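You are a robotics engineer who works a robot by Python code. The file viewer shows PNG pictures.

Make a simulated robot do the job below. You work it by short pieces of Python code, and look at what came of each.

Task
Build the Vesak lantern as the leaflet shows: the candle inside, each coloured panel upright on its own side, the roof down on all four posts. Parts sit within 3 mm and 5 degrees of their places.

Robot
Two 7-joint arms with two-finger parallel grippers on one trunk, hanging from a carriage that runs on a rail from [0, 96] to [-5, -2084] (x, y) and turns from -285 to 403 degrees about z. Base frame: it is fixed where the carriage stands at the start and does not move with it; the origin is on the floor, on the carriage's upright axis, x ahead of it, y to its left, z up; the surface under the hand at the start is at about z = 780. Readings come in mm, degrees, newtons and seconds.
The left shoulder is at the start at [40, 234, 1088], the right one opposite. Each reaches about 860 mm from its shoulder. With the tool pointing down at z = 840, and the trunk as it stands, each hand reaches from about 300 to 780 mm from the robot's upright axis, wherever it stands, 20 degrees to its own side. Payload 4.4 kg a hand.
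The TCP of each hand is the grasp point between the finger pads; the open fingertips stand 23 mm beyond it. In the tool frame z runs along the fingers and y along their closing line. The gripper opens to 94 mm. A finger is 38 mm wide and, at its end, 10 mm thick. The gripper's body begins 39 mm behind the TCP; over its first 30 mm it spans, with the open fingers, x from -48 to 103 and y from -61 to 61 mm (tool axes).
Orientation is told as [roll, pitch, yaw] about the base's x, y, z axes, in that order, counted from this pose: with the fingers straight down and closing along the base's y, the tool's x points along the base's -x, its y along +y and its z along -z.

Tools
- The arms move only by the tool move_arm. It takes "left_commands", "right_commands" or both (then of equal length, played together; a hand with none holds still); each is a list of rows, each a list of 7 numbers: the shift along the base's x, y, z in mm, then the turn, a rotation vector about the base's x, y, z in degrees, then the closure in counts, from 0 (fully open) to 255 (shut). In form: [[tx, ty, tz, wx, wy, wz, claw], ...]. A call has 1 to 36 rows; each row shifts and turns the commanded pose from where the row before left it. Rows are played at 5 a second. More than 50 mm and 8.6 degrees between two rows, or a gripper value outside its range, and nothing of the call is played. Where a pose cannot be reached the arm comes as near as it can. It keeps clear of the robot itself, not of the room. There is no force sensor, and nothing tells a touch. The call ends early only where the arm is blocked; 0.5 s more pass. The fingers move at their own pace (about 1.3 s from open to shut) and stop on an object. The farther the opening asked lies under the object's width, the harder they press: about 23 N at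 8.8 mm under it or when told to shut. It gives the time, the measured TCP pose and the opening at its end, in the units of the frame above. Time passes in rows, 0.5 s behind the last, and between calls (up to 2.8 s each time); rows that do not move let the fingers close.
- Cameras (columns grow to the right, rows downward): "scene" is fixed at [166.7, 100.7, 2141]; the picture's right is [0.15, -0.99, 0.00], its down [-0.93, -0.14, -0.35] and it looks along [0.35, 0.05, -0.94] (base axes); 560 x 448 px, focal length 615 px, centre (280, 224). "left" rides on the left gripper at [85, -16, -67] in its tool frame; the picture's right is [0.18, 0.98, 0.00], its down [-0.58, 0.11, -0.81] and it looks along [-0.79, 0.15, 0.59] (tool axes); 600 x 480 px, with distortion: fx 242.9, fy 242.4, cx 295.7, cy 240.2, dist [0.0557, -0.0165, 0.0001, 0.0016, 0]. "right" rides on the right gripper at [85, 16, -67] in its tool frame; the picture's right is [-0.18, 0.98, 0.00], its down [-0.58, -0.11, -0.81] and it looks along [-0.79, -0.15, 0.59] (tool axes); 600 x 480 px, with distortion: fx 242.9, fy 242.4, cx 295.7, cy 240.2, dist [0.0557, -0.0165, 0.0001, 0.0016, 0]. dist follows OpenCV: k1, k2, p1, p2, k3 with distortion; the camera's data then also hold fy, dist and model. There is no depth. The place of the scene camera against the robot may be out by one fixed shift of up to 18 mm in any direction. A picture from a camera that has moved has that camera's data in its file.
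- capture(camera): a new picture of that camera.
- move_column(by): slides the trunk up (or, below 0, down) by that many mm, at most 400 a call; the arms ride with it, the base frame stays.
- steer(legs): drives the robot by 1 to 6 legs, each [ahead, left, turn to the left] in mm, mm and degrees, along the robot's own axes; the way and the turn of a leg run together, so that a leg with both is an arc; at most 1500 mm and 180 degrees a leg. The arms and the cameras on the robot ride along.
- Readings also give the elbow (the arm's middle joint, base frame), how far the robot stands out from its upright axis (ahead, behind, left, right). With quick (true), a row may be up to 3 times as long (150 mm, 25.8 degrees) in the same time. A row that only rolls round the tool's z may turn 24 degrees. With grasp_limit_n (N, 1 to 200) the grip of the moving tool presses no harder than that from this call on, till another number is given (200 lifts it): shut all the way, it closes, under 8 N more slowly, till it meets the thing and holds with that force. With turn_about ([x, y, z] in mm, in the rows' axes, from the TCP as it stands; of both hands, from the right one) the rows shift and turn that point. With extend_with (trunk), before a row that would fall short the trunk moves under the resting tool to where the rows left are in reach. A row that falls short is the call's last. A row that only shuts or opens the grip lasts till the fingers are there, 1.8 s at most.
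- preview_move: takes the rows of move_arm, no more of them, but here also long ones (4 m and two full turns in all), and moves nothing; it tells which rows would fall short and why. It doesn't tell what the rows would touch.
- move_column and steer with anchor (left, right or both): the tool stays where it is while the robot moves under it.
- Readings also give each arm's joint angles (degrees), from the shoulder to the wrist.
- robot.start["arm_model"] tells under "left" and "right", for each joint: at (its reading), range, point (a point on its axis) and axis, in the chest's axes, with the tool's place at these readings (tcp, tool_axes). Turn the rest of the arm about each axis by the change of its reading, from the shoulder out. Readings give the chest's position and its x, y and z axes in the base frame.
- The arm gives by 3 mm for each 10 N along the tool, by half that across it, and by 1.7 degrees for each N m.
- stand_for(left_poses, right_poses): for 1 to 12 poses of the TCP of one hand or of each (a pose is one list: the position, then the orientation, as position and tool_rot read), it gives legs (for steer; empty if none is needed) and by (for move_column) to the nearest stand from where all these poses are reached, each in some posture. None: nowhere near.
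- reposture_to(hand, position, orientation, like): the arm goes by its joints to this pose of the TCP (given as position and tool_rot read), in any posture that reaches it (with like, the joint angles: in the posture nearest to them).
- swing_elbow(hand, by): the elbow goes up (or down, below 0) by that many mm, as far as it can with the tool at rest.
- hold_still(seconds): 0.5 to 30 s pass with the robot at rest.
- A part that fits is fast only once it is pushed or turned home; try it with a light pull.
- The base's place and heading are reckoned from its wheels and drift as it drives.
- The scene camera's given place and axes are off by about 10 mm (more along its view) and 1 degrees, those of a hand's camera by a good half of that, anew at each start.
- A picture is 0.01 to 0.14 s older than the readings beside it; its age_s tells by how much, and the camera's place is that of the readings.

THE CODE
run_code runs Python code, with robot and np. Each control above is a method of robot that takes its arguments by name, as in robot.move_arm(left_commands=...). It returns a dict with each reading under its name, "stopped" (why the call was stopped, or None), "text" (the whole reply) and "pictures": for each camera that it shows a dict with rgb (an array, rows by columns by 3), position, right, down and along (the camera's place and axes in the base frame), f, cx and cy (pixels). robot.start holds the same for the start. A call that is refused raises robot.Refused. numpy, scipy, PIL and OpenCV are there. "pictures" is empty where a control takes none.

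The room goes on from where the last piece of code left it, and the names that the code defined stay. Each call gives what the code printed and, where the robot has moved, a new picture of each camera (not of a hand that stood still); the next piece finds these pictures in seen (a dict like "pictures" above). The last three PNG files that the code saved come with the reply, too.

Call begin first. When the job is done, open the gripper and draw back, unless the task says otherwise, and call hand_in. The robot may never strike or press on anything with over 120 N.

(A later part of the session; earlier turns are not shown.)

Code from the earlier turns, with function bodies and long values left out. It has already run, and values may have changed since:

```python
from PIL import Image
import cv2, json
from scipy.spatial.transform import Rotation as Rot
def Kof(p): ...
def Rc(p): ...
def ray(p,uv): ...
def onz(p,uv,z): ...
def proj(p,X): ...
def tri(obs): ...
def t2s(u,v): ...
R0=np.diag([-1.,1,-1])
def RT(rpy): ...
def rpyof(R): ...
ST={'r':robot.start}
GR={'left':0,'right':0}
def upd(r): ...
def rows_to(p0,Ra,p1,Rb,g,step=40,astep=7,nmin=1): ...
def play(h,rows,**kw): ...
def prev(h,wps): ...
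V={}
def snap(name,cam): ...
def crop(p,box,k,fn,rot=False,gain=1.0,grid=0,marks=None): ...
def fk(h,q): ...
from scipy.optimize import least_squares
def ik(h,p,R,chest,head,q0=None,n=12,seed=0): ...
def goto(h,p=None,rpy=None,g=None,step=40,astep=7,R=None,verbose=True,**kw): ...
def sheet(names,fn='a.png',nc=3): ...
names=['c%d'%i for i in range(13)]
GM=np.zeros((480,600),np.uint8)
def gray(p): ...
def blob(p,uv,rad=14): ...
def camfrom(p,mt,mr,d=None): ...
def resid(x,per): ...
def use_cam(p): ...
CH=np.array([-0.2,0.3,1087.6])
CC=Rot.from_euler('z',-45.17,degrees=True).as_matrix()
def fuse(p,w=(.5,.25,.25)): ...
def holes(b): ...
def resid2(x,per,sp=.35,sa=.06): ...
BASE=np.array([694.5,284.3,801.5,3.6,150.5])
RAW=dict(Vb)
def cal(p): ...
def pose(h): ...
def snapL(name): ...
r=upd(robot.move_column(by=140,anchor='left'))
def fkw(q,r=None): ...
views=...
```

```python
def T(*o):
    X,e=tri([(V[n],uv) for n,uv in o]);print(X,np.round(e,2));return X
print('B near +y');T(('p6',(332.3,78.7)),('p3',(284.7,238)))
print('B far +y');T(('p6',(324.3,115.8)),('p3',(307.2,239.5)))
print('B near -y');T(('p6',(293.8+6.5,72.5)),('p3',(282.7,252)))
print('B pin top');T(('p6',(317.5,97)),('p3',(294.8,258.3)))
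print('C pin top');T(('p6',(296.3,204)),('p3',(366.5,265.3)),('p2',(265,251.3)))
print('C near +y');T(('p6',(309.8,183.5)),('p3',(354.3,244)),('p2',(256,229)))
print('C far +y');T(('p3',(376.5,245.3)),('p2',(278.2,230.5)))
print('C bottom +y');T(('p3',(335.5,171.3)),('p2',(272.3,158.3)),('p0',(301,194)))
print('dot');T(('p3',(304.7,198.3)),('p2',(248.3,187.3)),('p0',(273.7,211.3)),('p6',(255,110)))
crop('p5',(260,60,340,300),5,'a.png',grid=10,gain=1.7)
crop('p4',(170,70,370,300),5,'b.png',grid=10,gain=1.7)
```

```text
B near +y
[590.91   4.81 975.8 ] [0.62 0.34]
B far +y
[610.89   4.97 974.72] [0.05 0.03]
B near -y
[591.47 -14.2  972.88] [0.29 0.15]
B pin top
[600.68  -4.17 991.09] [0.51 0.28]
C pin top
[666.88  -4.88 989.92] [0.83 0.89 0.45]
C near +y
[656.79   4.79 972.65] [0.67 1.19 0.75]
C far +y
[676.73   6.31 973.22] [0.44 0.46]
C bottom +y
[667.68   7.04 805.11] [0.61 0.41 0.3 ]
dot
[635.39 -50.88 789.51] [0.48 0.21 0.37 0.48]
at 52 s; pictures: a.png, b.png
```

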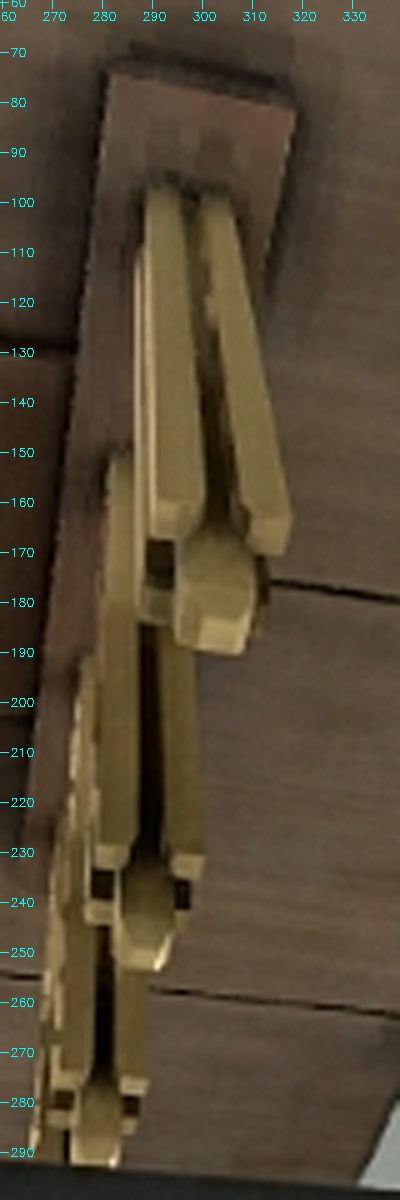

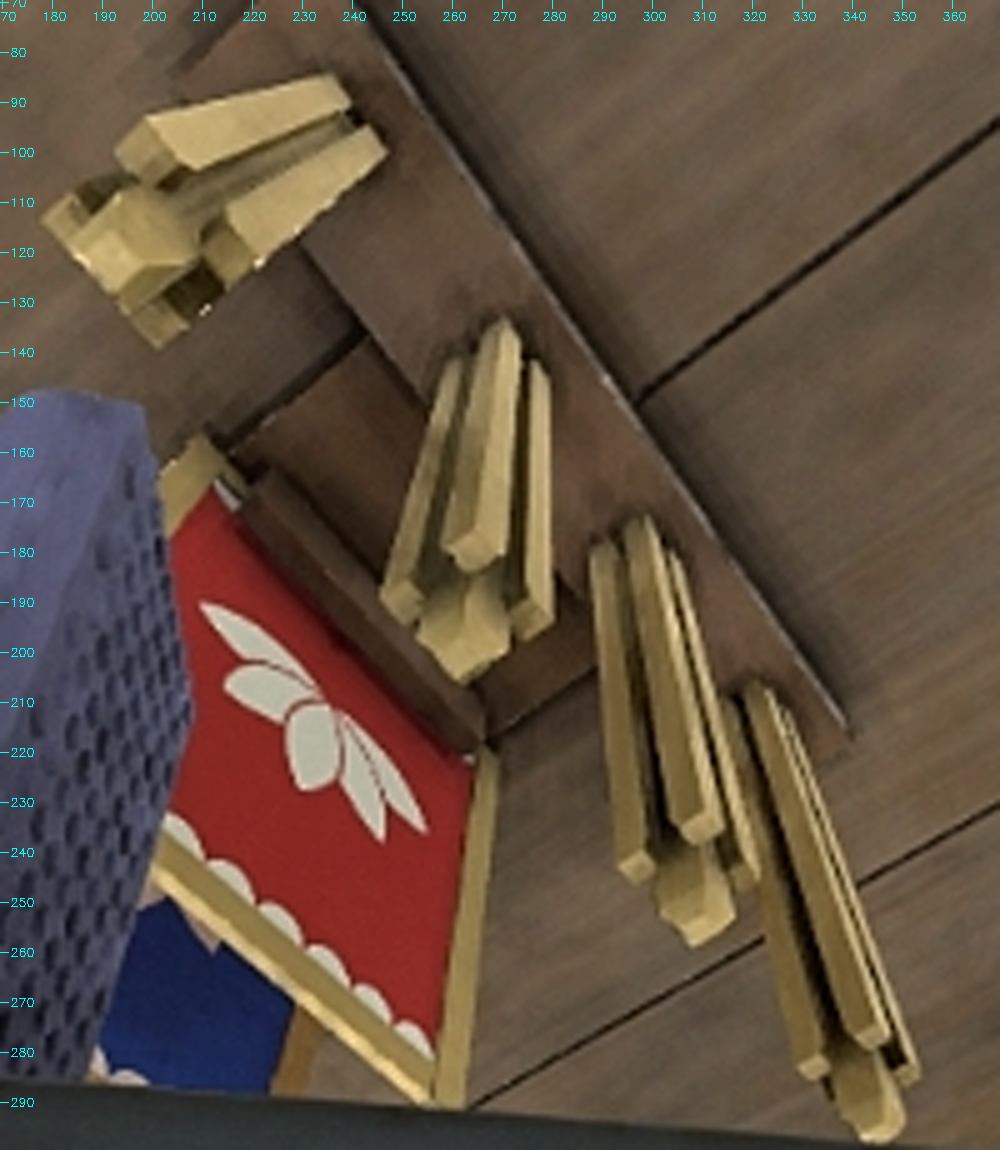

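```python
from scipy.ndimage import map_coordinates, gaussian_filter
def feat(p,kind='g'):
    key='_f'+kind
    if key not in p:
        a=p['rgb'].astype(np.float32)
        g={'g':a@np.array([.45,.4,.15],np.float32),'y':a[...,0]*.5+a[...,1]*.8-a[...,2]*.5,'G':a[...,1]}[kind]
        p[key]=gaussian_filter(g,0.5)
    return p[key]
def find_edges(p,segs,rad,mask=None,kind='g',ds=3.0,thr=3.0):
    """segs: list of (P0,P1,Pin,pol): Pin a 3D point on the 'inner' side; pol +1 inner brighter, -1 darker, 0 any. returns list of (segidx,t,uv,n)"""
    g=feat(p,kind);out=[]
    ss=np.arange(-rad-1,rad+1.01,0.25)
    for k,sg in enumerate(segs):
        if sg is None: continue
        P0,P1,Pin,pol=sg
        e=proj(p,[P0,P1]);L=np.linalg.norm(e[1]-e[0])
        if not np.isfinite(L) or L>1500: continue
        n=max(1,int(L/ds));ts=(np.arange(n)+.5)/n
        X=P0+ts[:,None]*(P1-P0);ok=((X-p['position'])@np.array(p['along']))>0.55*np.linalg.norm(X-p['position'],axis=1)
        uv=proj(p,X);tg=proj(p,X+(P1-P0)*1e-3)-uv;tg/=np.linalg.norm(tg,axis=1,keepdims=True)
        nr=np.c_[-tg[:,1],tg[:,0]]
        ins=proj(p,X+(Pin-(P0+P1)/2)*0.05)-uv;nr*=np.sign((nr*ins).sum(1))[:,None]
        for i in range(n):
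            u,v=uv[i]
            if not ok[i] or not(rad+2<u<597-rad and rad+2<v<477-rad): continue
            if mask is not None and mask[int(round(v)),int(round(u))]: continue
            pr=np.mean([map_coordinates(g,(uv[i]+o*tg[i]+ss[:,None]*nr[i]).T[::-1],order=1) for o in(-.8,0,.8)],0)
            d=(pr[6:]-pr[:-6])/1.5;sd=ss[3:-3]
            d=np.abs(d) if pol==0 else d*pol
            j=np.argmax(d*np.exp(-(sd/(rad*1.5))**2/2))
            while 0<j<len(d)-1 and (d[j+1]>d[j] or d[j-1]>d[j]): j+=1 if d[j+1]>d[j-1] else -1
            if j<1 or j>len(d)-2 or d[j]<thr: continue
            lo,hi=max(0,j-3),min(len(d),j+4);w=np.clip(d[lo:hi]-0.6*d[j],0,None);s_=(w*sd[lo:hi]).sum()/w.sum()
            out.append((k,ts[i],uv[i]+s_*nr[i],nr[i]))
    return out
def efit(model,x0,views,rads=(3,2,1.5),prior=None,kind='g',camf=None,maskf=None,thr=3.0,ds=3.0,verbose=True):
    x=np.array(x0,float);x0=x.copy()
    cam=lambda n,x:(V[n] if camf is None else camf(n,x))
    for rad in rads:
        E={};xs=x.copy()
        for n in views:
            c=cam(n,x);sg=model(x,n,xs);m=GM if maskf is None else maskf(n,x)
            e=find_edges(c,sg,rad,m,kind,ds,thr)
            if e: E[n]=(np.array([a[0] for a in e]),np.array([a[1] for a in e]),np.array([a[2] for a in e]),np.array([a[3] for a in e]))
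        def f(x):
            rs=[]
            for n,(k,t,uv,nr) in E.items():
                sg=model(x,n,xs);A=np.array([sg[i][0] for i in k]);B=np.array([sg[i][1] for i in k])
                r=((proj(cam(n,x),A+t[:,None]*(B-A))-uv)*nr).sum(1)/0.4
                rs.append(np.sign(r)*np.sqrt(np.log1p(r*r)))
            if prior is not None: rs.append((x-x0)/np.array(prior))
            return np.concatenate(rs)
        s=least_squares(f,x,diff_step=None,x_scale=1.0,max_nfev=25);x=s.x
    N=sum(len(e[0]) for e in E.values())
    rr=np.sqrt(np.expm1(s.fun[:N]**2))*.4
    efit.sd=np.sqrt(np.diag(np.linalg.pinv(s.jac.T@s.jac)));efit.E=E
    if verbose: print('N',N,'median px',round(float(np.median(rr)),2))
    return x
def overlay(p,segs,box,k,fn,gain=1.6,E=None):
    if isinstance(p,str): p=V[p]
    a=crop(p,box,k,None,gain=gain,grid=20).copy()
    for sg in segs:
        if sg is None: continue
        X=sg[0]+np.linspace(0,1,12)[:,None]*(sg[1]-sg[0]);uv=(proj(p,X)-box[:2]+.5)*k-.5
        if np.abs(uv).max()<1e4: cv2.polylines(a,[np.round(uv*16).astype(np.int32)],False,(0,255,255),1,cv2.LINE_AA,4)
    if fn: Image.fromarray(a).save(fn)
    return a
def Rxyz(a): return Rot.from_euler('xyz',a,degrees=True).as_matrix()
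def post_segs(c,Rm,cam,Rvis=None,cvis=None,w=20.,g=5.5,L=170.,top=True,bot=False,z0=-165,z1=-10):
    """c = centre of the rail tops, post runs down -z"""
    Rv=Rm if Rvis is None else Rvis;cv=c if cvis is None else cvis
    loc=Rv.T@(cam-cv);h=w/2;S=[]
    W=lambda *a:c+Rm@np.array(a,float)
    for k in range(4):
        n=np.array([np.cos(k*np.pi/2),np.sin(k*np.pi/2)]).round();t=np.array([-n[1],n[0]])
        dn=loc[:2]@n-h;dt=loc[:2]@t
        P=lambda a,b,z:W(*(n*a+t*b),z)
        vis=dn>0.35*abs(dt) and dn>12
        for sgn in(-1,1):
            sil=(dn>8) and (sgn*dt<h-1)
            S.append((P(h,sgn*h,z0),P(h,sgn*h,z1),P(h,0,(z0+z1)/2),1) if sil else None)
            # groove edge whose side wall is hidden (camera on that side) or head-on
            S.append((P(h,sgn*g/2,z0),P(h,sgn*g/2,z1),P(h,sgn*h,(z0+z1)/2),1) if vis else None)
            S.append((P(h,sgn*5.5,0),P(h,sgn*9.5,0),P(0,sgn*7.5,0),1) if (top and dn<-25) else None)
            S.append((P(h,sgn*3.5,-L),P(h,sgn*9.5,-L),P(h,sgn*6.5,0),1) if (bot and vis) else None)
    return S
PO=np.array([[535,-4.5,973.5,0],[601,-4.5,973.5,0],[667,-4.5,973.5,0],[733,-4.5,973.5,0]])
def hullmask(p,pts,m=None,dil=3):
    m=np.zeros((480,600),np.uint8) if m is None else m
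    uv=proj(p,pts);t=np.zeros_like(m)
    if np.abs(uv).max()<5000: cv2.fillConvexPoly(t,cv2.convexHull(uv.astype(np.float32)).astype(np.int32),255)
    return m|cv2.dilate(t,np.ones((2*dil+1,2*dil+1)))
def postbox(c): return np.array([[c[0]+a,c[1]+b,z] for a in(-10,10) for b in(-10,10) for z in(803,850,900,985)])
pv=['p0','p1','p2','p3','p4','p5','p6']
for i in range(4):
    masks={}
    for n in pv:
        m=GM.copy()
        for j in range(4):
            if j!=i: m=hullmask(V[n],postbox(PO[j]),m,2)
        masks[n]=m
    mod=lambda x,n,xs:post_segs(x[:3],Rxyz([x[4],x[5],x[3]]),V[n]['position'],Rxyz([xs[4],xs[5],xs[3]]),xs[:3],w=x[6],g=x[7],bot=True,L=x[8])
    x=efit(mod,[*PO[i],0,0,20,5.5,170],pv,prior=[5,5,5,3,1,1,2,2,5],maskf=lambda n,x:masks[n],kind='y');print(x,efit.sd)
    PO[i]=x[:4]
overlay('p3',sum([post_segs(c[:3],Rxyz([0,0,c[3]]),V['p3']['position'],bot=True) for c in PO],[]),(195,145,395,275),7,'a.png')
```

```text
N 295 median px 0.29
[535.52  -3.97 971.31   1.04  -0.18   0.02  20.8    5.15 167.17] [0.11 0.13 0.39 0.24 0.07 0.06 0.09 0.09 1.06]
N 467 median px 0.1
[601.29  -4.24 970.59  -0.3    0.17  -0.07  20.17   4.98 166.24] [0.06 0.09 0.49 0.2  0.06 0.03 0.05 0.07 0.68]
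N 603 median px 0.14
[667.28  -4.32 973.04   0.13   0.11  -0.05  20.15   4.88 168.5 ] [0.07 0.1  0.31 0.26 0.06 0.04 0.05 0.07 0.57]
N 665 median px 0.19
[733.37  -4.7  972.09  -0.73   0.22   0.06  20.17   5.08 166.93] [0.09 0.11 0.3  0.26 0.07 0.06 0.05 0.08 0.63]
at 52 s; pictures: a.png
```

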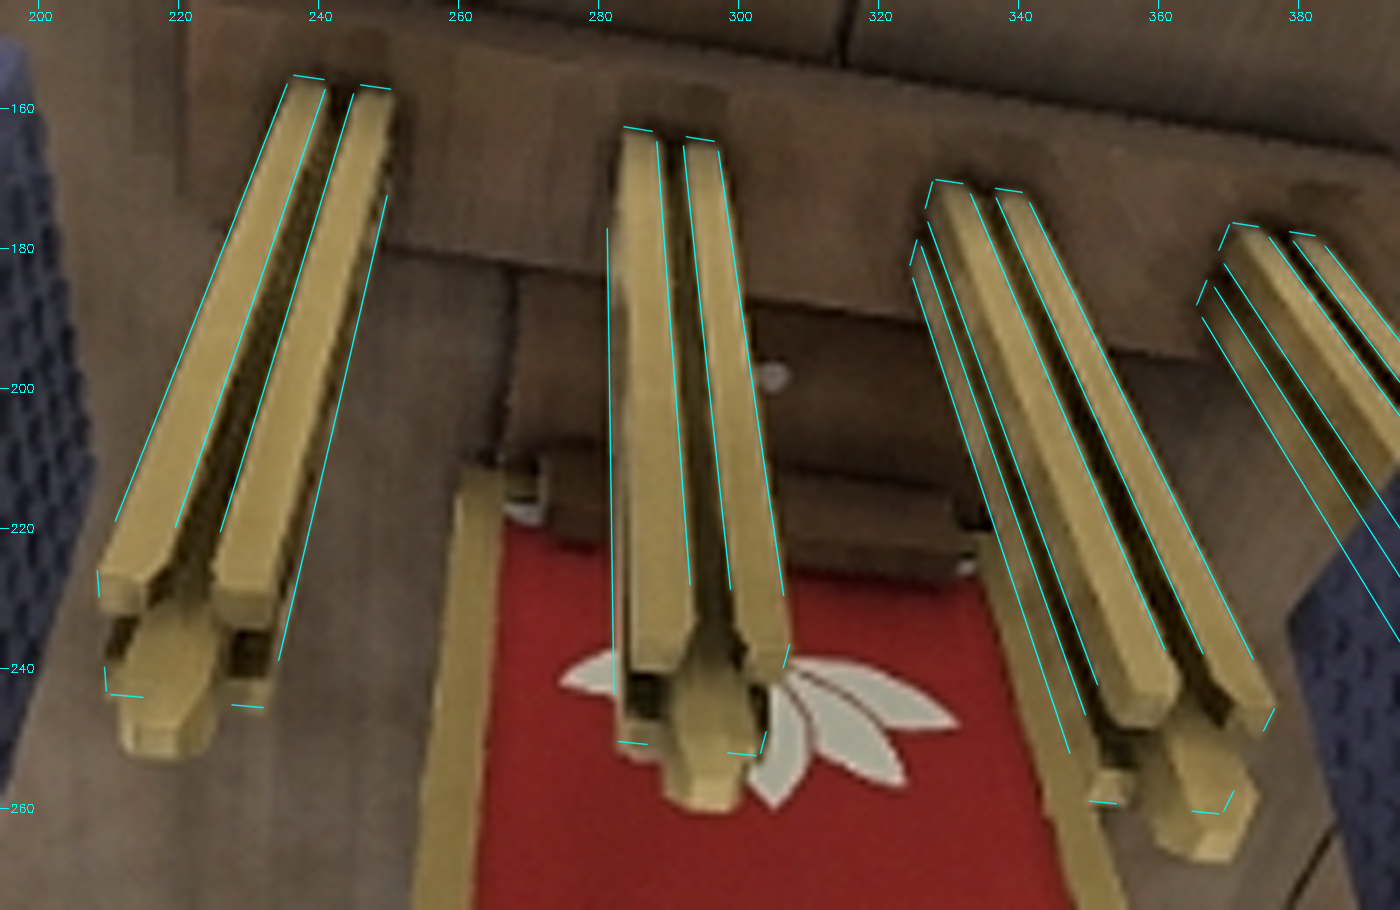

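```python
goto('left',[640,130,1060],[0,0,0],g=255)
upd(robot.move_arm(left_commands=[[0,0,0,0,0,0,255]]))
p=snapL('shut');print(ST['r']['left_finger_gap'])
def toolpts(p,L): return p['tp']+np.array(L,float)@p['tR'].T
mk=proj(p,toolpts(p,[[x,0,z] for x in(-19,0,19) for z in(-20,0,23)]+[[19,y,23] for y in(-10,10)]))
crop(p,(220,120,380,300),6,'a.png',grid=10,gain=2,marks=mk)
def sq_segs(c,Rm,s,pol=-1,f=0.7):
    S=[];h=s/2
    for k in range(4):
        n=np.array([np.cos(k*np.pi/2),np.sin(k*np.pi/2),0]).round();t=np.array([-n[1],n[0],0])
        S.append((c+Rm@(n*h-t*h*f),c+Rm@(n*h+t*h*f),c,pol))
    return S
def base_segs(b,hs=11.,ps=190.,which=range(4),plate=True):
    Rm=Rxyz([0,0,b[3]]);H=holes(b);S=[]
    for j in which: S+=sq_segs(H[j],Rm,hs)
    if plate: S+=sq_segs(np.array(b[:3]),Rm,ps,1,0.95)
    return S
x=efit(lambda x,n,xs:base_segs(x[:5],x[5],x[6]),[*BASE,11,190],names,rads=(2.5,2,1.5),ds=1.5);print(x,efit.sd)
overlay('c2',base_segs(x[:5],x[5],x[6]),(190,80,450,300),5,'b.png')
```

```text
left at [ 639.79  130.85 1060.59] [-0.3, -0.2, 0.0] err [-0.21  0.85  0.59] gap 18.2 q [54, 96, -61, 112, 91, -82, 62] t 53.6
0.0
N 4998 median px 0.17
[694.45 284.28 801.72   3.6  150.55  10.74 190.5 ] [0.02 0.01 0.02 0.01 0.04 0.04 0.02]
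at 54 s; pictures: scene, left, a.png, b.png
```

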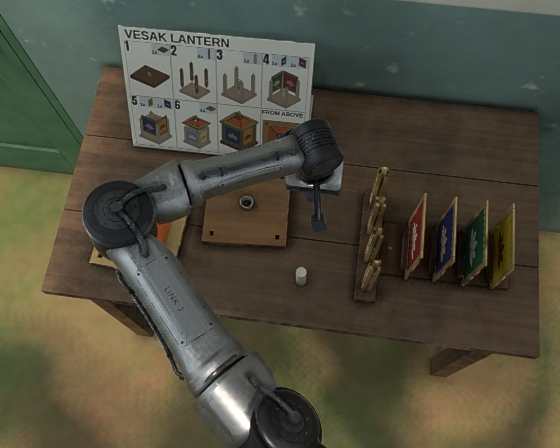

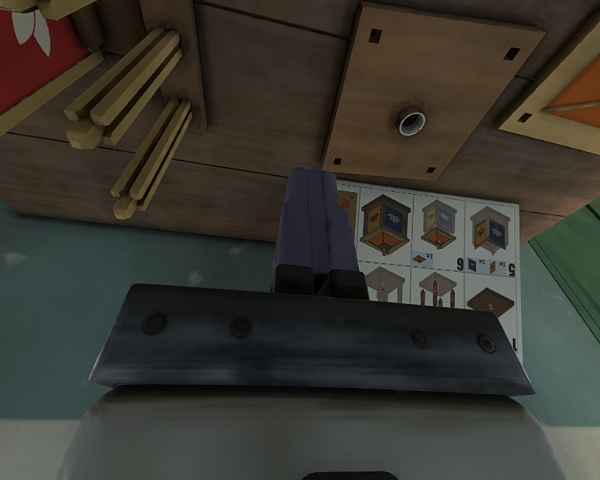

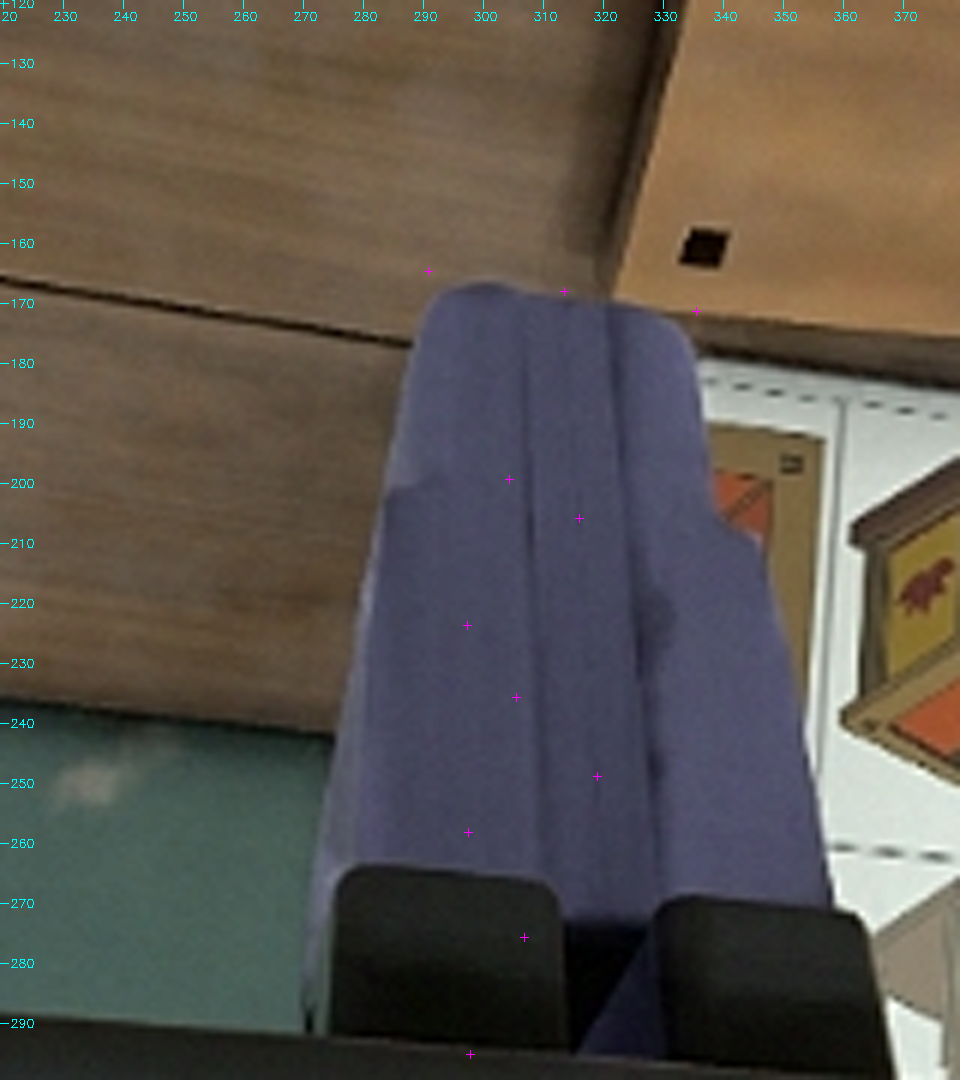

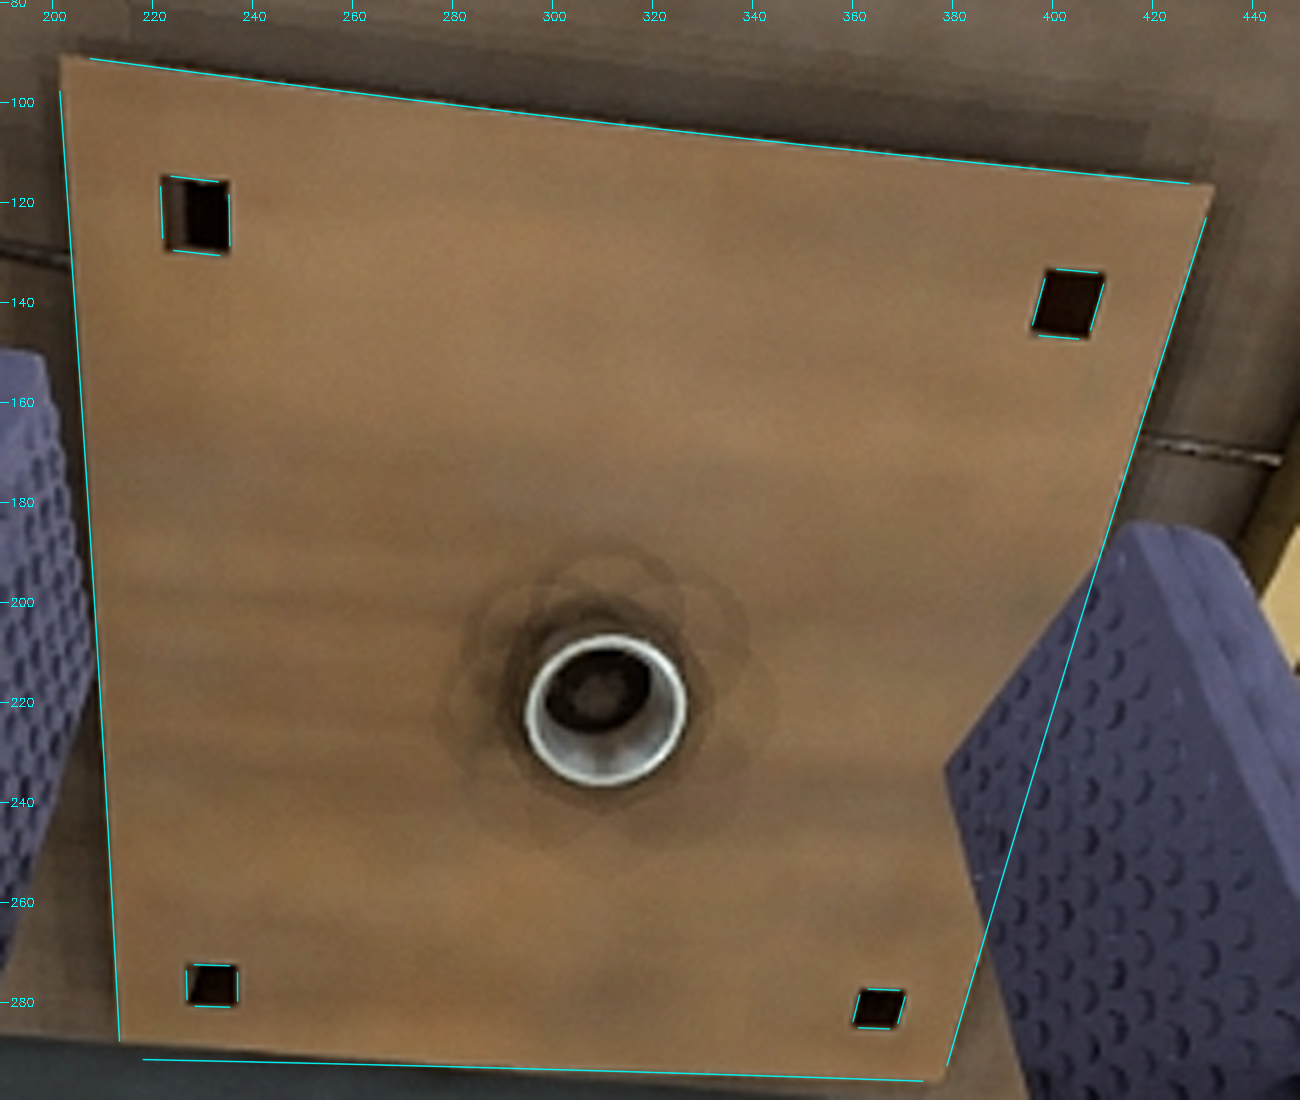

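```python
BASE=np.array([694.45,284.28,801.8,3.6,150.5])
PO=np.array([[535.4,-4.1,974,0],[601.3,-4.25,974,0],[667.3,-4.35,974,0],[733.3,-4.6,974,0]])
def cnt(gap): return int(round(255*(1-gap/94.4)))
def gmask(p,extra=0):
    m=np.zeros((480,600),np.uint8)
    cv2.fillPoly(m,[np.array([(70,400),(128,279),(490,306),(545,400),(600,480),(0,480)])],255)
    h=p['gap']/2
    for s in(-1,1):
        pts=[[x,s*y,z] for x in(-19.5,19.5) for y,z in((h,23.5),(h+10.5,23.5),(h+14,3),(h,-39),(h+15,-39),(h+17,-25))]
        m=hullmask(p,toolpts(p,pts),m,2+extra)
    return m
def fine(p,rpy=None,R=None,tol=0.6,n=2,step=40,**kw):
    R=RT(rpy) if R is None else R
    goto('left',p,R=R,verbose=False,step=step,**kw)
    for i in range(n):
        q,Rq=pose('left')
        if np.linalg.norm(q-p)<tol and Rot.from_matrix(R@Rq.T).magnitude()<np.radians(.2): break
        goto('left',p,R=R,verbose=False)
    q,Rq=pose('left');r=ST['r']
    print('at',q,rpyof(Rq),'err',q-p,'gap',r['left_finger_gap'],'q',np.round(r['left_joint angles']).astype(int).tolist(),'t',r['t'])
def rel(d,w=(0,0,0),g=None,n=1,**kw):
    if g is not None: GR['left']=g
    r=play('left',[[*(np.array(d,float)/n).tolist(),*(np.array(w,float)/n).tolist(),GR['left']] for _ in range(n)],**kw)
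    q,Rq=pose('left');print('rel ->',q,rpyof(Rq),'gap',r['left_finger_gap']);return r
def fitpost(n,c,others=(),verbose=True):
    p=V[n];m=gmask(p)
    for o in others: m=hullmask(p,postbox(o),m,2)
    mod=lambda x,n,xs:post_segs(x[:3],Rxyz([0,0,x[3]]),V[n]['position'],Rxyz([0,0,xs[3]]),xs[:3],w=20.15,g=5,bot=True,L=169)
    x=efit(mod,c,[n],prior=[2,2,.7,.7],maskf=lambda n,x:m,kind='y',verbose=verbose)
    if verbose: print('post',x,efit.sd)
    return x
goto('left',[535.4,-4.1,1050],[0,0,0],g=cnt(44))
fine([535.4,-4.1,1022],[0,0,0])
snapL('h');print(V['h']['tp']);x=fitpost('h',PO[0],PO[1:])
overlay('h',post_segs(x[:3],np.eye(3),V['h']['position'],bot=True),(200,20,420,300),4,'a.png')
```

```text
left at [ 536.11   -2.8  1050.27] [0.0, -0.1, 0.1] err [0.71 1.3  0.27] gap 44.3 q [56, 78, -60, 127, 83, -92, 92] t 55.5
at [ 534.34   -4.17 1022.07] [ 0.46 -0.33  0.1 ] err [-1.06 -0.07  0.07] gap 44.3 q [53, 77, -61, 126, 79, -89, 93] t 57.4
[ 534.53   -4.15 1021.8 ]
N 122 median px 0.12
post [535.28  -4.46 973.31  -0.77] [0.2  0.07 0.59 0.28]
at 57 s; pictures: scene, left, a.png
```

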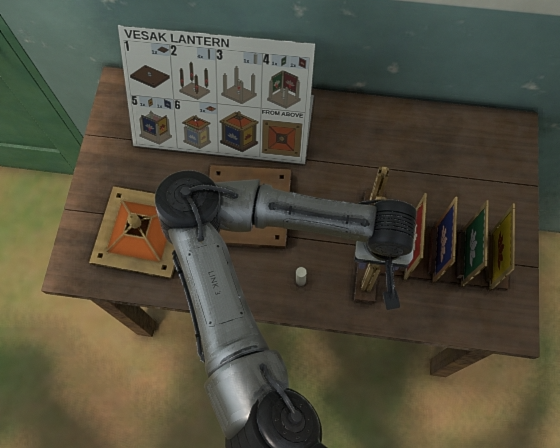

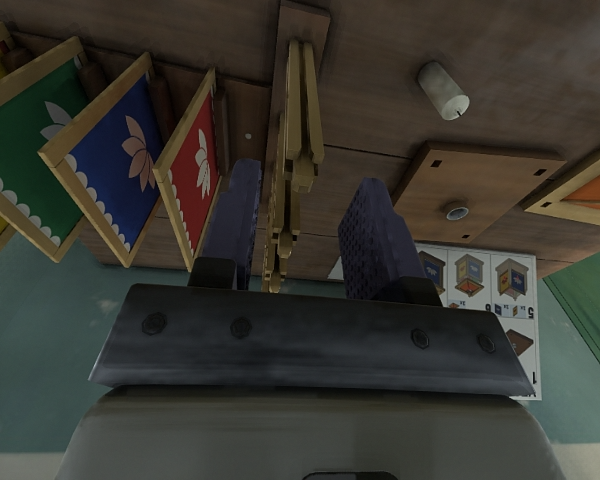

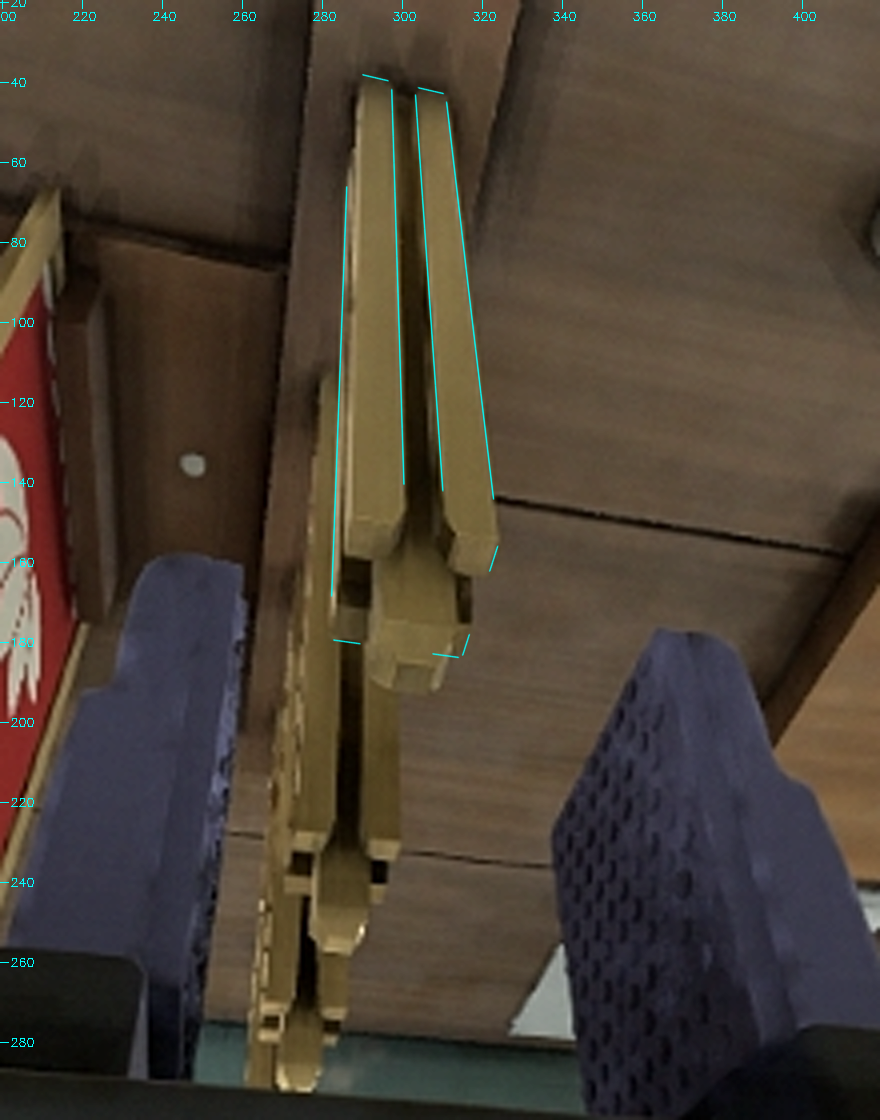

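```python
def vis():
    snapL('h');x=fitpost('h',PO[0],PO[1:],verbose=False);p=V['h']
    print('     fused',p['tp'],rpyof(p['tR']),' tcp rel post',p['tp']-x[:3])
for d,w in [((0,0,0),(0,0,0)),((0,0,0),(0,0,0)),((1,0,0),(0,0,0)),((0,0,0),(-.4,.3,0)),((0,1,0),(0,0,0)),((0,-1,0),(0,0,0)),((0,-1,0),(0,0,0)),((0,1,0),(0,0,0))]:
    print(d,w);rel(d,w);vis()
```

```text
(0, 0, 0) (0, 0, 0)
rel -> [ 534.34   -4.2  1022.07] [ 0.46 -0.33  0.1 ] gap 44.3
     fused [ 534.5   -4.2 1021.8] [ 0.46 -0.32  0.11]  tcp rel post [-0.77  0.35 48.52]
(0, 0, 0) (0, 0, 0)
rel -> [ 534.34   -4.17 1022.07] [ 0.5  -0.33  0.1 ] gap 44.3
     fused [ 534.53   -4.14 1021.8 ] [ 0.49 -0.33  0.11]  tcp rel post [-0.71  0.37 48.18]
(1, 0, 0) (0, 0, 0)
rel -> [ 536.01   -5.11 1022.32] [ 0.44 -0.37  0.13] gap 44.3
     fused [ 535.93   -5.25 1021.93] [ 0.45 -0.36  0.12]  tcp rel post [ 0.15 -0.52 48.36]
(0, 0, 0) (-0.4, 0.3, 0)
rel -> [ 536.01   -5.19 1022.39] [-0.08  0.12  0.11] gap 44.3
     fused [ 536.05   -4.96 1022.18] [-0.07  0.11  0.1 ]  tcp rel post [ 0.55 -0.18 48.6 ]
(0, 1, 0) (0, 0, 0)
rel -> [ 535.64   -4.38 1022.57] [-0.16  0.08  0.09] gap 44.3
     fused [ 535.79   -3.9  1022.45] [-0.13  0.07  0.08]  tcp rel post [ 0.24  0.82 48.88]
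(0, -1, 0) (0, 0, 0)
rel -> [ 535.82   -5.08 1022.24] [-0.08  0.12  0.11] gap 44.3
     fused [ 535.98   -4.89 1021.86] [-0.08  0.12  0.11]  tcp rel post [ 0.34 -0.83 48.67]
(0, -1, 0) (0, 0, 0)
rel -> [ 535.93   -6.78 1021.9 ] [-0.1   0.13  0.07] gap 44.3
     fused [ 535.76   -6.41 1021.94] [-0.1   0.12  0.05]  tcp rel post [ 0.56 -1.84 48.37]
(0, 1, 0) (0, 0, 0)
rel -> [ 535.4    -5.   1022.32] [-0.08  0.12  0.11] gap 44.3
     fused [ 535.54   -5.04 1022.24] [-0.09  0.12  0.11]  tcp rel post [ 0.5  -0.91 48.75]
at 61 s; pictures: scene
```

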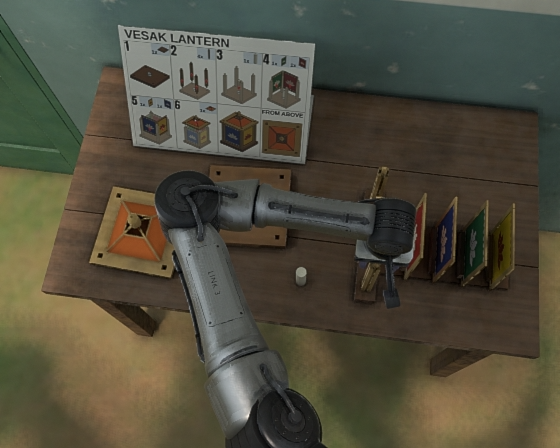

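```python
def trim(p,R,gain=0.75,tol=0.5,atol=0.2,n=3):
    p=np.array(p,float)
    for i in range(n):
        q,Rq=pose('left');w=Rot.from_matrix(R@Rq.T).as_rotvec(degrees=True);d=p-q
        if np.abs(d).max()<tol and np.abs(w).max()<atol: break
        play('left',[[*(d*gain).tolist(),*(w*gain).tolist(),GR['left']]])
def fine(p,rpy=None,R=None,tol=0.5,n=3,step=40,**kw):
    R=RT(rpy) if R is None else R
    goto('left',p,R=R,verbose=False,step=step,**kw);trim(p,R,tol=tol,n=n)
    q,Rq=pose('left');r=ST['r']
    print('at',q,rpyof(Rq),'err',q-p,'gap',r['left_finger_gap'],'q',np.round(r['left_joint angles']).astype(int).tolist(),'t',r['t'])
fine([535.4,-4.3,964],[0,0,0],step=20)
snapL('h');x=fitpost('h',PO[0]);print(V['h']['tp'])
overlay('h',post_segs(x[:3],np.eye(3),V['h']['position'],bot=True),(200,20,420,300),4,'a.png')
```

```text
at [534.08  -3.94 963.75] [0.42 0.17 0.11] err [-1.32  0.36 -0.25] gap 44.3 q [47, 75, -64, 123, 73, -83, 92] t 63.6
N 184 median px 0.11
post [534.89  -5.1  973.85  -0.41] [0.19 0.05 0.57 0.19]
[534.3   -3.96 963.82]
at 64 s; pictures: scene, left, a.png
```

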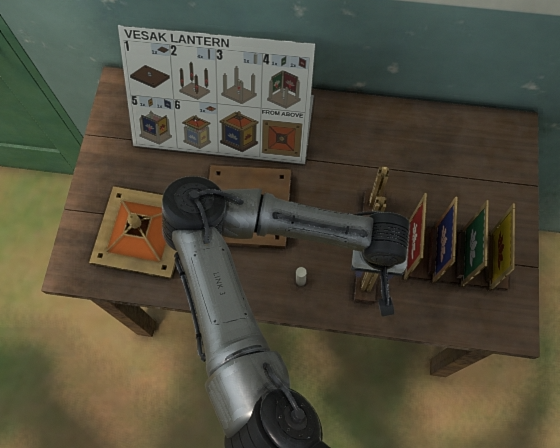

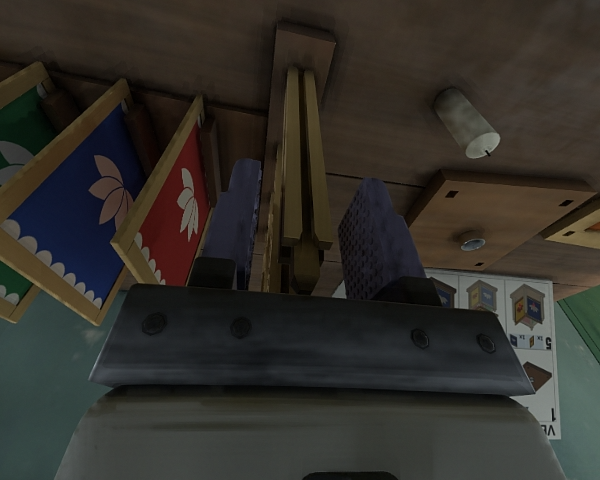

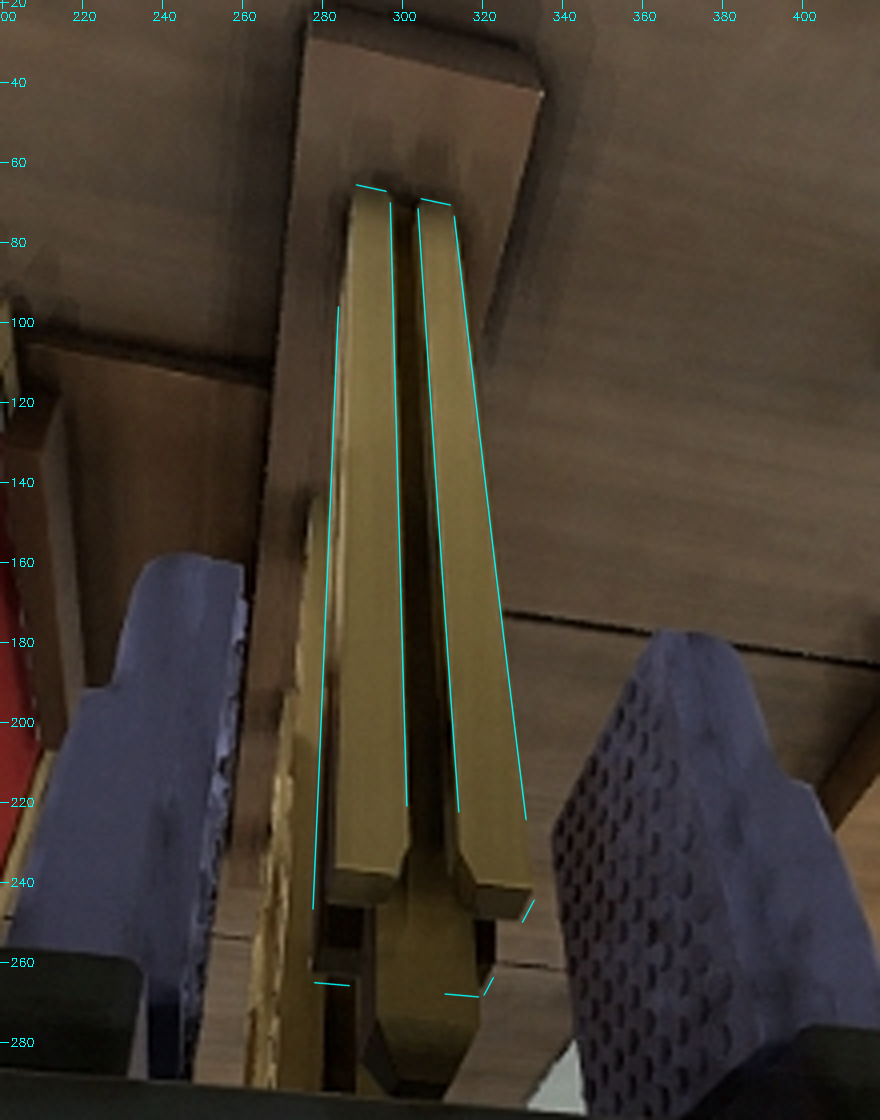

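```python
rel((0.6,-0.9,0),(-0.15,0,0))
snapL('h');x=fitpost('h',PO[0]);print(V['h']['tp'],rpyof(V['h']['tR']))
rel((0,0,0),g=255)
snapL('g0')
rel((0,0,12),n=3)
snapL('g1')
rel((0,0,38),n=3)
snapL('g2')
Image.fromarray(np.hstack([crop(n,(240,20,380,300),4,None,gain=1.7,grid=20) for n in('g0','g1','g2')])).save('a.png')
```

```text
rel -> [535.66  -4.91 963.92] [0.44 0.16 0.13] gap 44.3
N 194 median px 0.14
post [534.82  -4.96 973.01  -0.38] [0.16 0.05 0.2  0.17]
[535.57  -4.73 963.64] [0.42 0.18 0.13]
rel -> [535.79  -4.69 964.22] [0.13 0.12 0.07] gap 19.6
rel -> [535.82  -4.77 976.47] [0.02 0.12 0.05] gap 19.6
rel -> [ 534.35   -5.15 1013.34] [-0.    0.08  0.15] gap 19.6
at 67 s; pictures: scene, left, a.png
```

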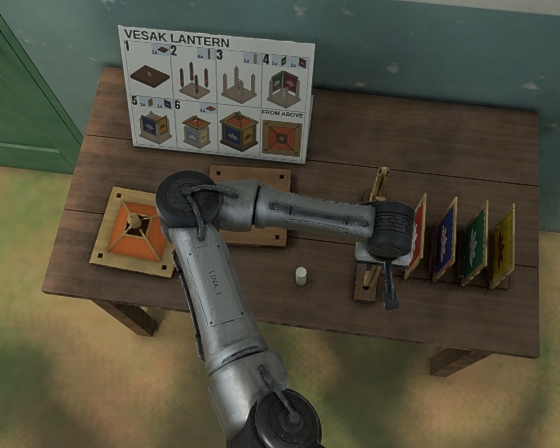

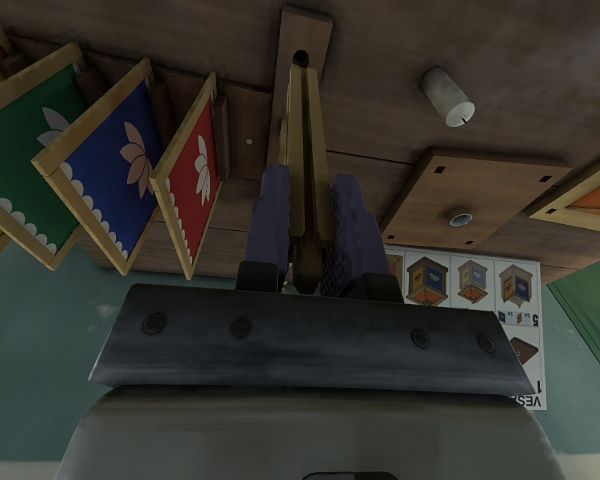

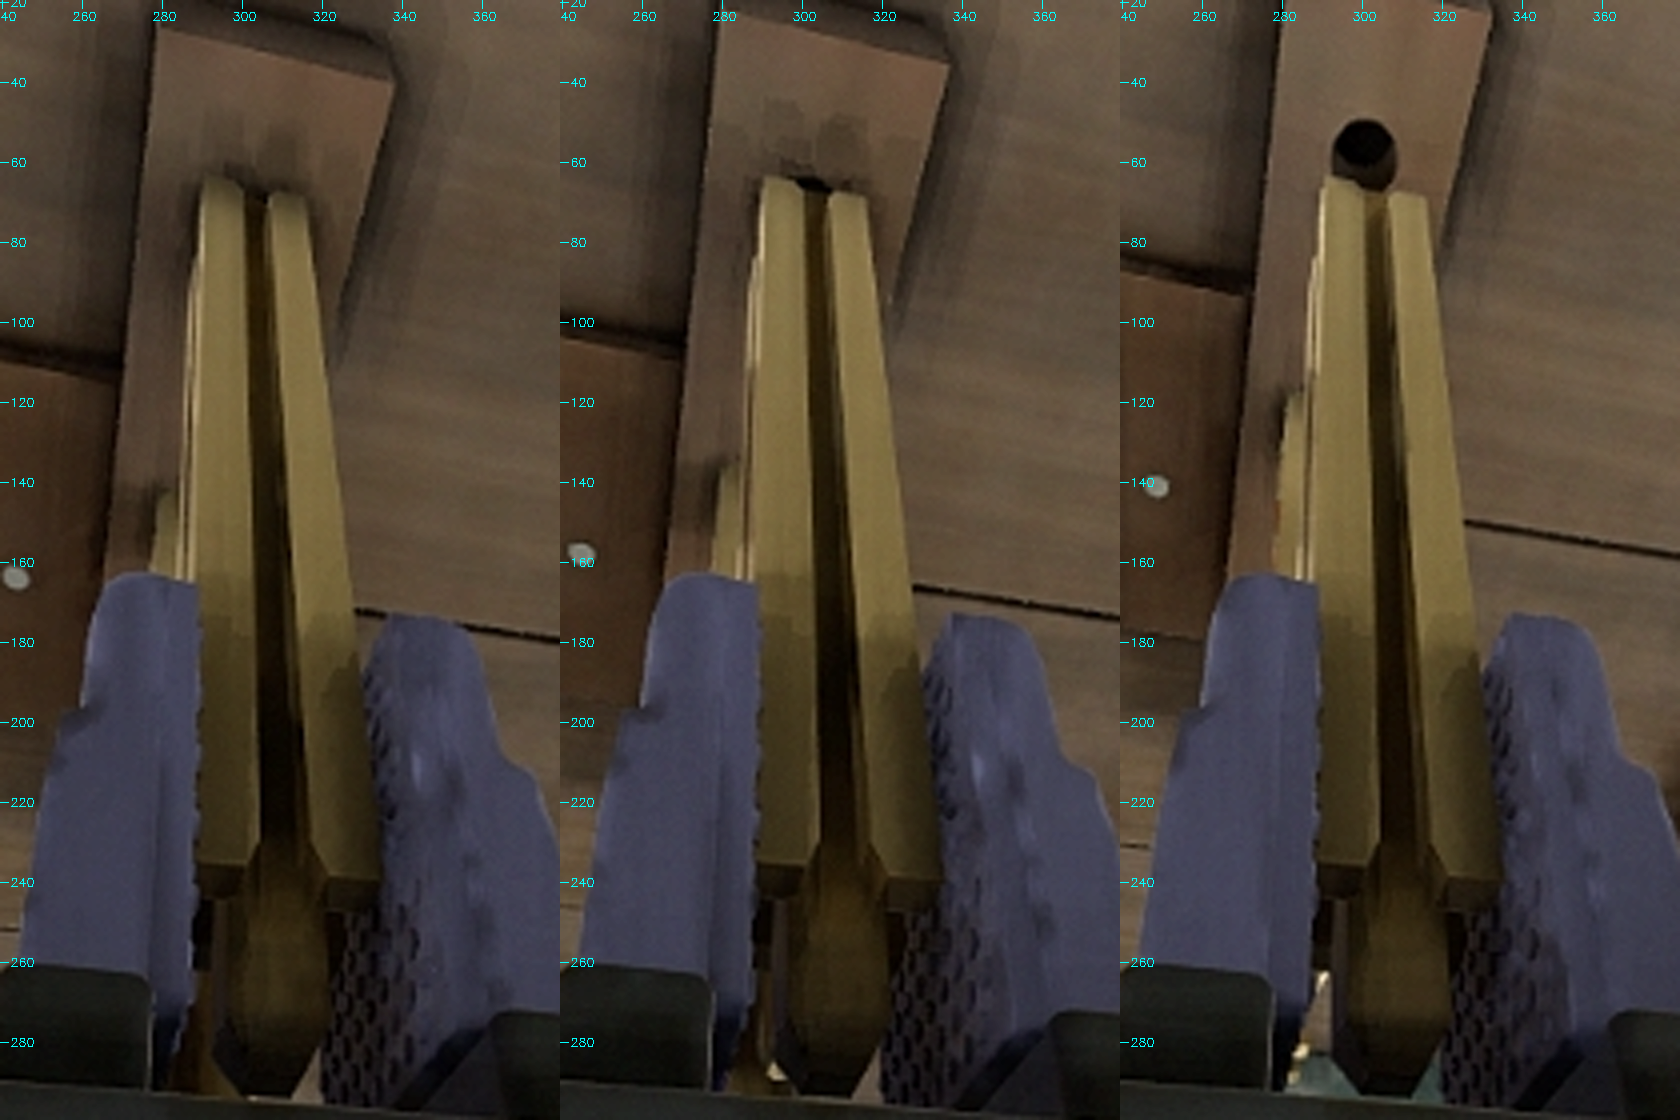

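```python
def held_post(n,x0=(0,0,-9.3,0,0,0),verbose=True):
    """pose of rail-top centre in tool frame; returns x"""
    p=V[n];m=gmask(p,-1)
    def PR(x): return toolpts(p,[x[:3]])[0],p['tR']@Rxyz(x[3:6])@R0
    def mod(x,n,xs):
        c,Rm=PR(x);cs,Rs=PR(xs)
        S=post_segs(c,Rm,p['position'],Rs,cs,w=20.15,g=5,bot=True,L=169.5,top=False,z0=-162)
        W=lambda *a:c+Rm@np.array(a,float)
        S+=[(W(-10,s*5.5,0),W(-10,s*9.5,0),W(-10,s*7.5,-5),1) for s in(-1,1)]
        return S
    mm=np.zeros_like(m);mm[283:]=255
    mm[:, :]|=m;mm[160:283,291:330]=0
    x=efit(mod,x0,[n],prior=[2,1,1,1,1,1],maskf=lambda n,x:mm,kind='y',verbose=verbose,ds=1.5)
    held_post.segs=mod(x,n,x)
    bot=x[:3]+Rxyz(x[3:6])@np.array([0,0,169.5])
    if verbose: print('held',x,efit.sd,'bottom in tool',bot)
    return x,bot
for n in('g0','g1','g2'): hx,bot=held_post(n);print(toolpts(V[n],[bot]))
overlay('g2',held_post.segs,(240,20,380,300),4,'a.png')
print('rack hole',onz(V['g2'],[(300.4,57.5)],803.5))
goto('left',[540,30,1075],[0,0,0])
H=holes(BASE);print(H)
goto('left',[H[1][0],H[1][1],1075],[0,0,3.6])
fine([H[1][0],H[1][1],1000],[0,0,3.6],step=25,n=1)
snapL('h');hx,bot=held_post('h')
overlay('h',held_post.segs+base_segs(BASE,10.7,190.5),(60,0,420,200),4,'b.png')
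```

```text
N 351 median px 0.08
held [ 0.92 -0.39 -9.21 -0.04 -0.19  0.68] [0.29 0.08 0.25 0.03 0.09 0.15] bottom in tool [  0.37  -0.29 160.29]
[[535.12  -4.73 803.46]]
N 339 median px 0.09
held [ 0.99 -0.43 -9.26 -0.04 -0.18  0.79] [0.3  0.09 0.25 0.03 0.09 0.16] bottom in tool [  0.47  -0.33 160.24]
[[534.87  -4.89 816.02]]
N 324 median px 0.08
held [ 0.96 -0.42 -9.23 -0.03 -0.15  0.75] [0.3  0.1  0.26 0.03 0.09 0.18] bottom in tool [  0.5   -0.33 160.27]
[[533.48  -5.39 852.82]]
rack hole [[533.13  -5.17 803.5 ]]
left at [ 540.69   32.05 1075.49] [0.1, 0.1, -0.5] err [0.69 2.05 0.49] gap 2.2 q [60, 85, -60, 129, 88, -92, 88] t 68.0
[[614.62 354.66 801.8 ]
 [764.83 364.11 801.8 ]
 [774.28 213.9  801.8 ]
 [624.07 204.45 801.8 ]]
left at [ 764.95  363.67 1074.65] [-0.3, 0.1, 3.6] err [ 0.12 -0.44 -0.35] gap 0.0 q [53, 100, -65, 68, 100, -82, 18] t 70.7
at [ 765.54  363.12 1000.42] [-0.14  0.12  3.74] err [ 0.71 -0.99  0.42] gap 0.0 q [49, 97, -72, 66, 104, -71, 17] t 72.3
N 54 median px 0.62
held [ 2.47  0.27 -9.67 -0.27 -1.48  1.68] [0.97 0.32 0.97 0.17 0.35 0.52] bottom in tool [ -1.92   0.94 159.77]
at 72 s; pictures: scene, left, a.png, b.png
```

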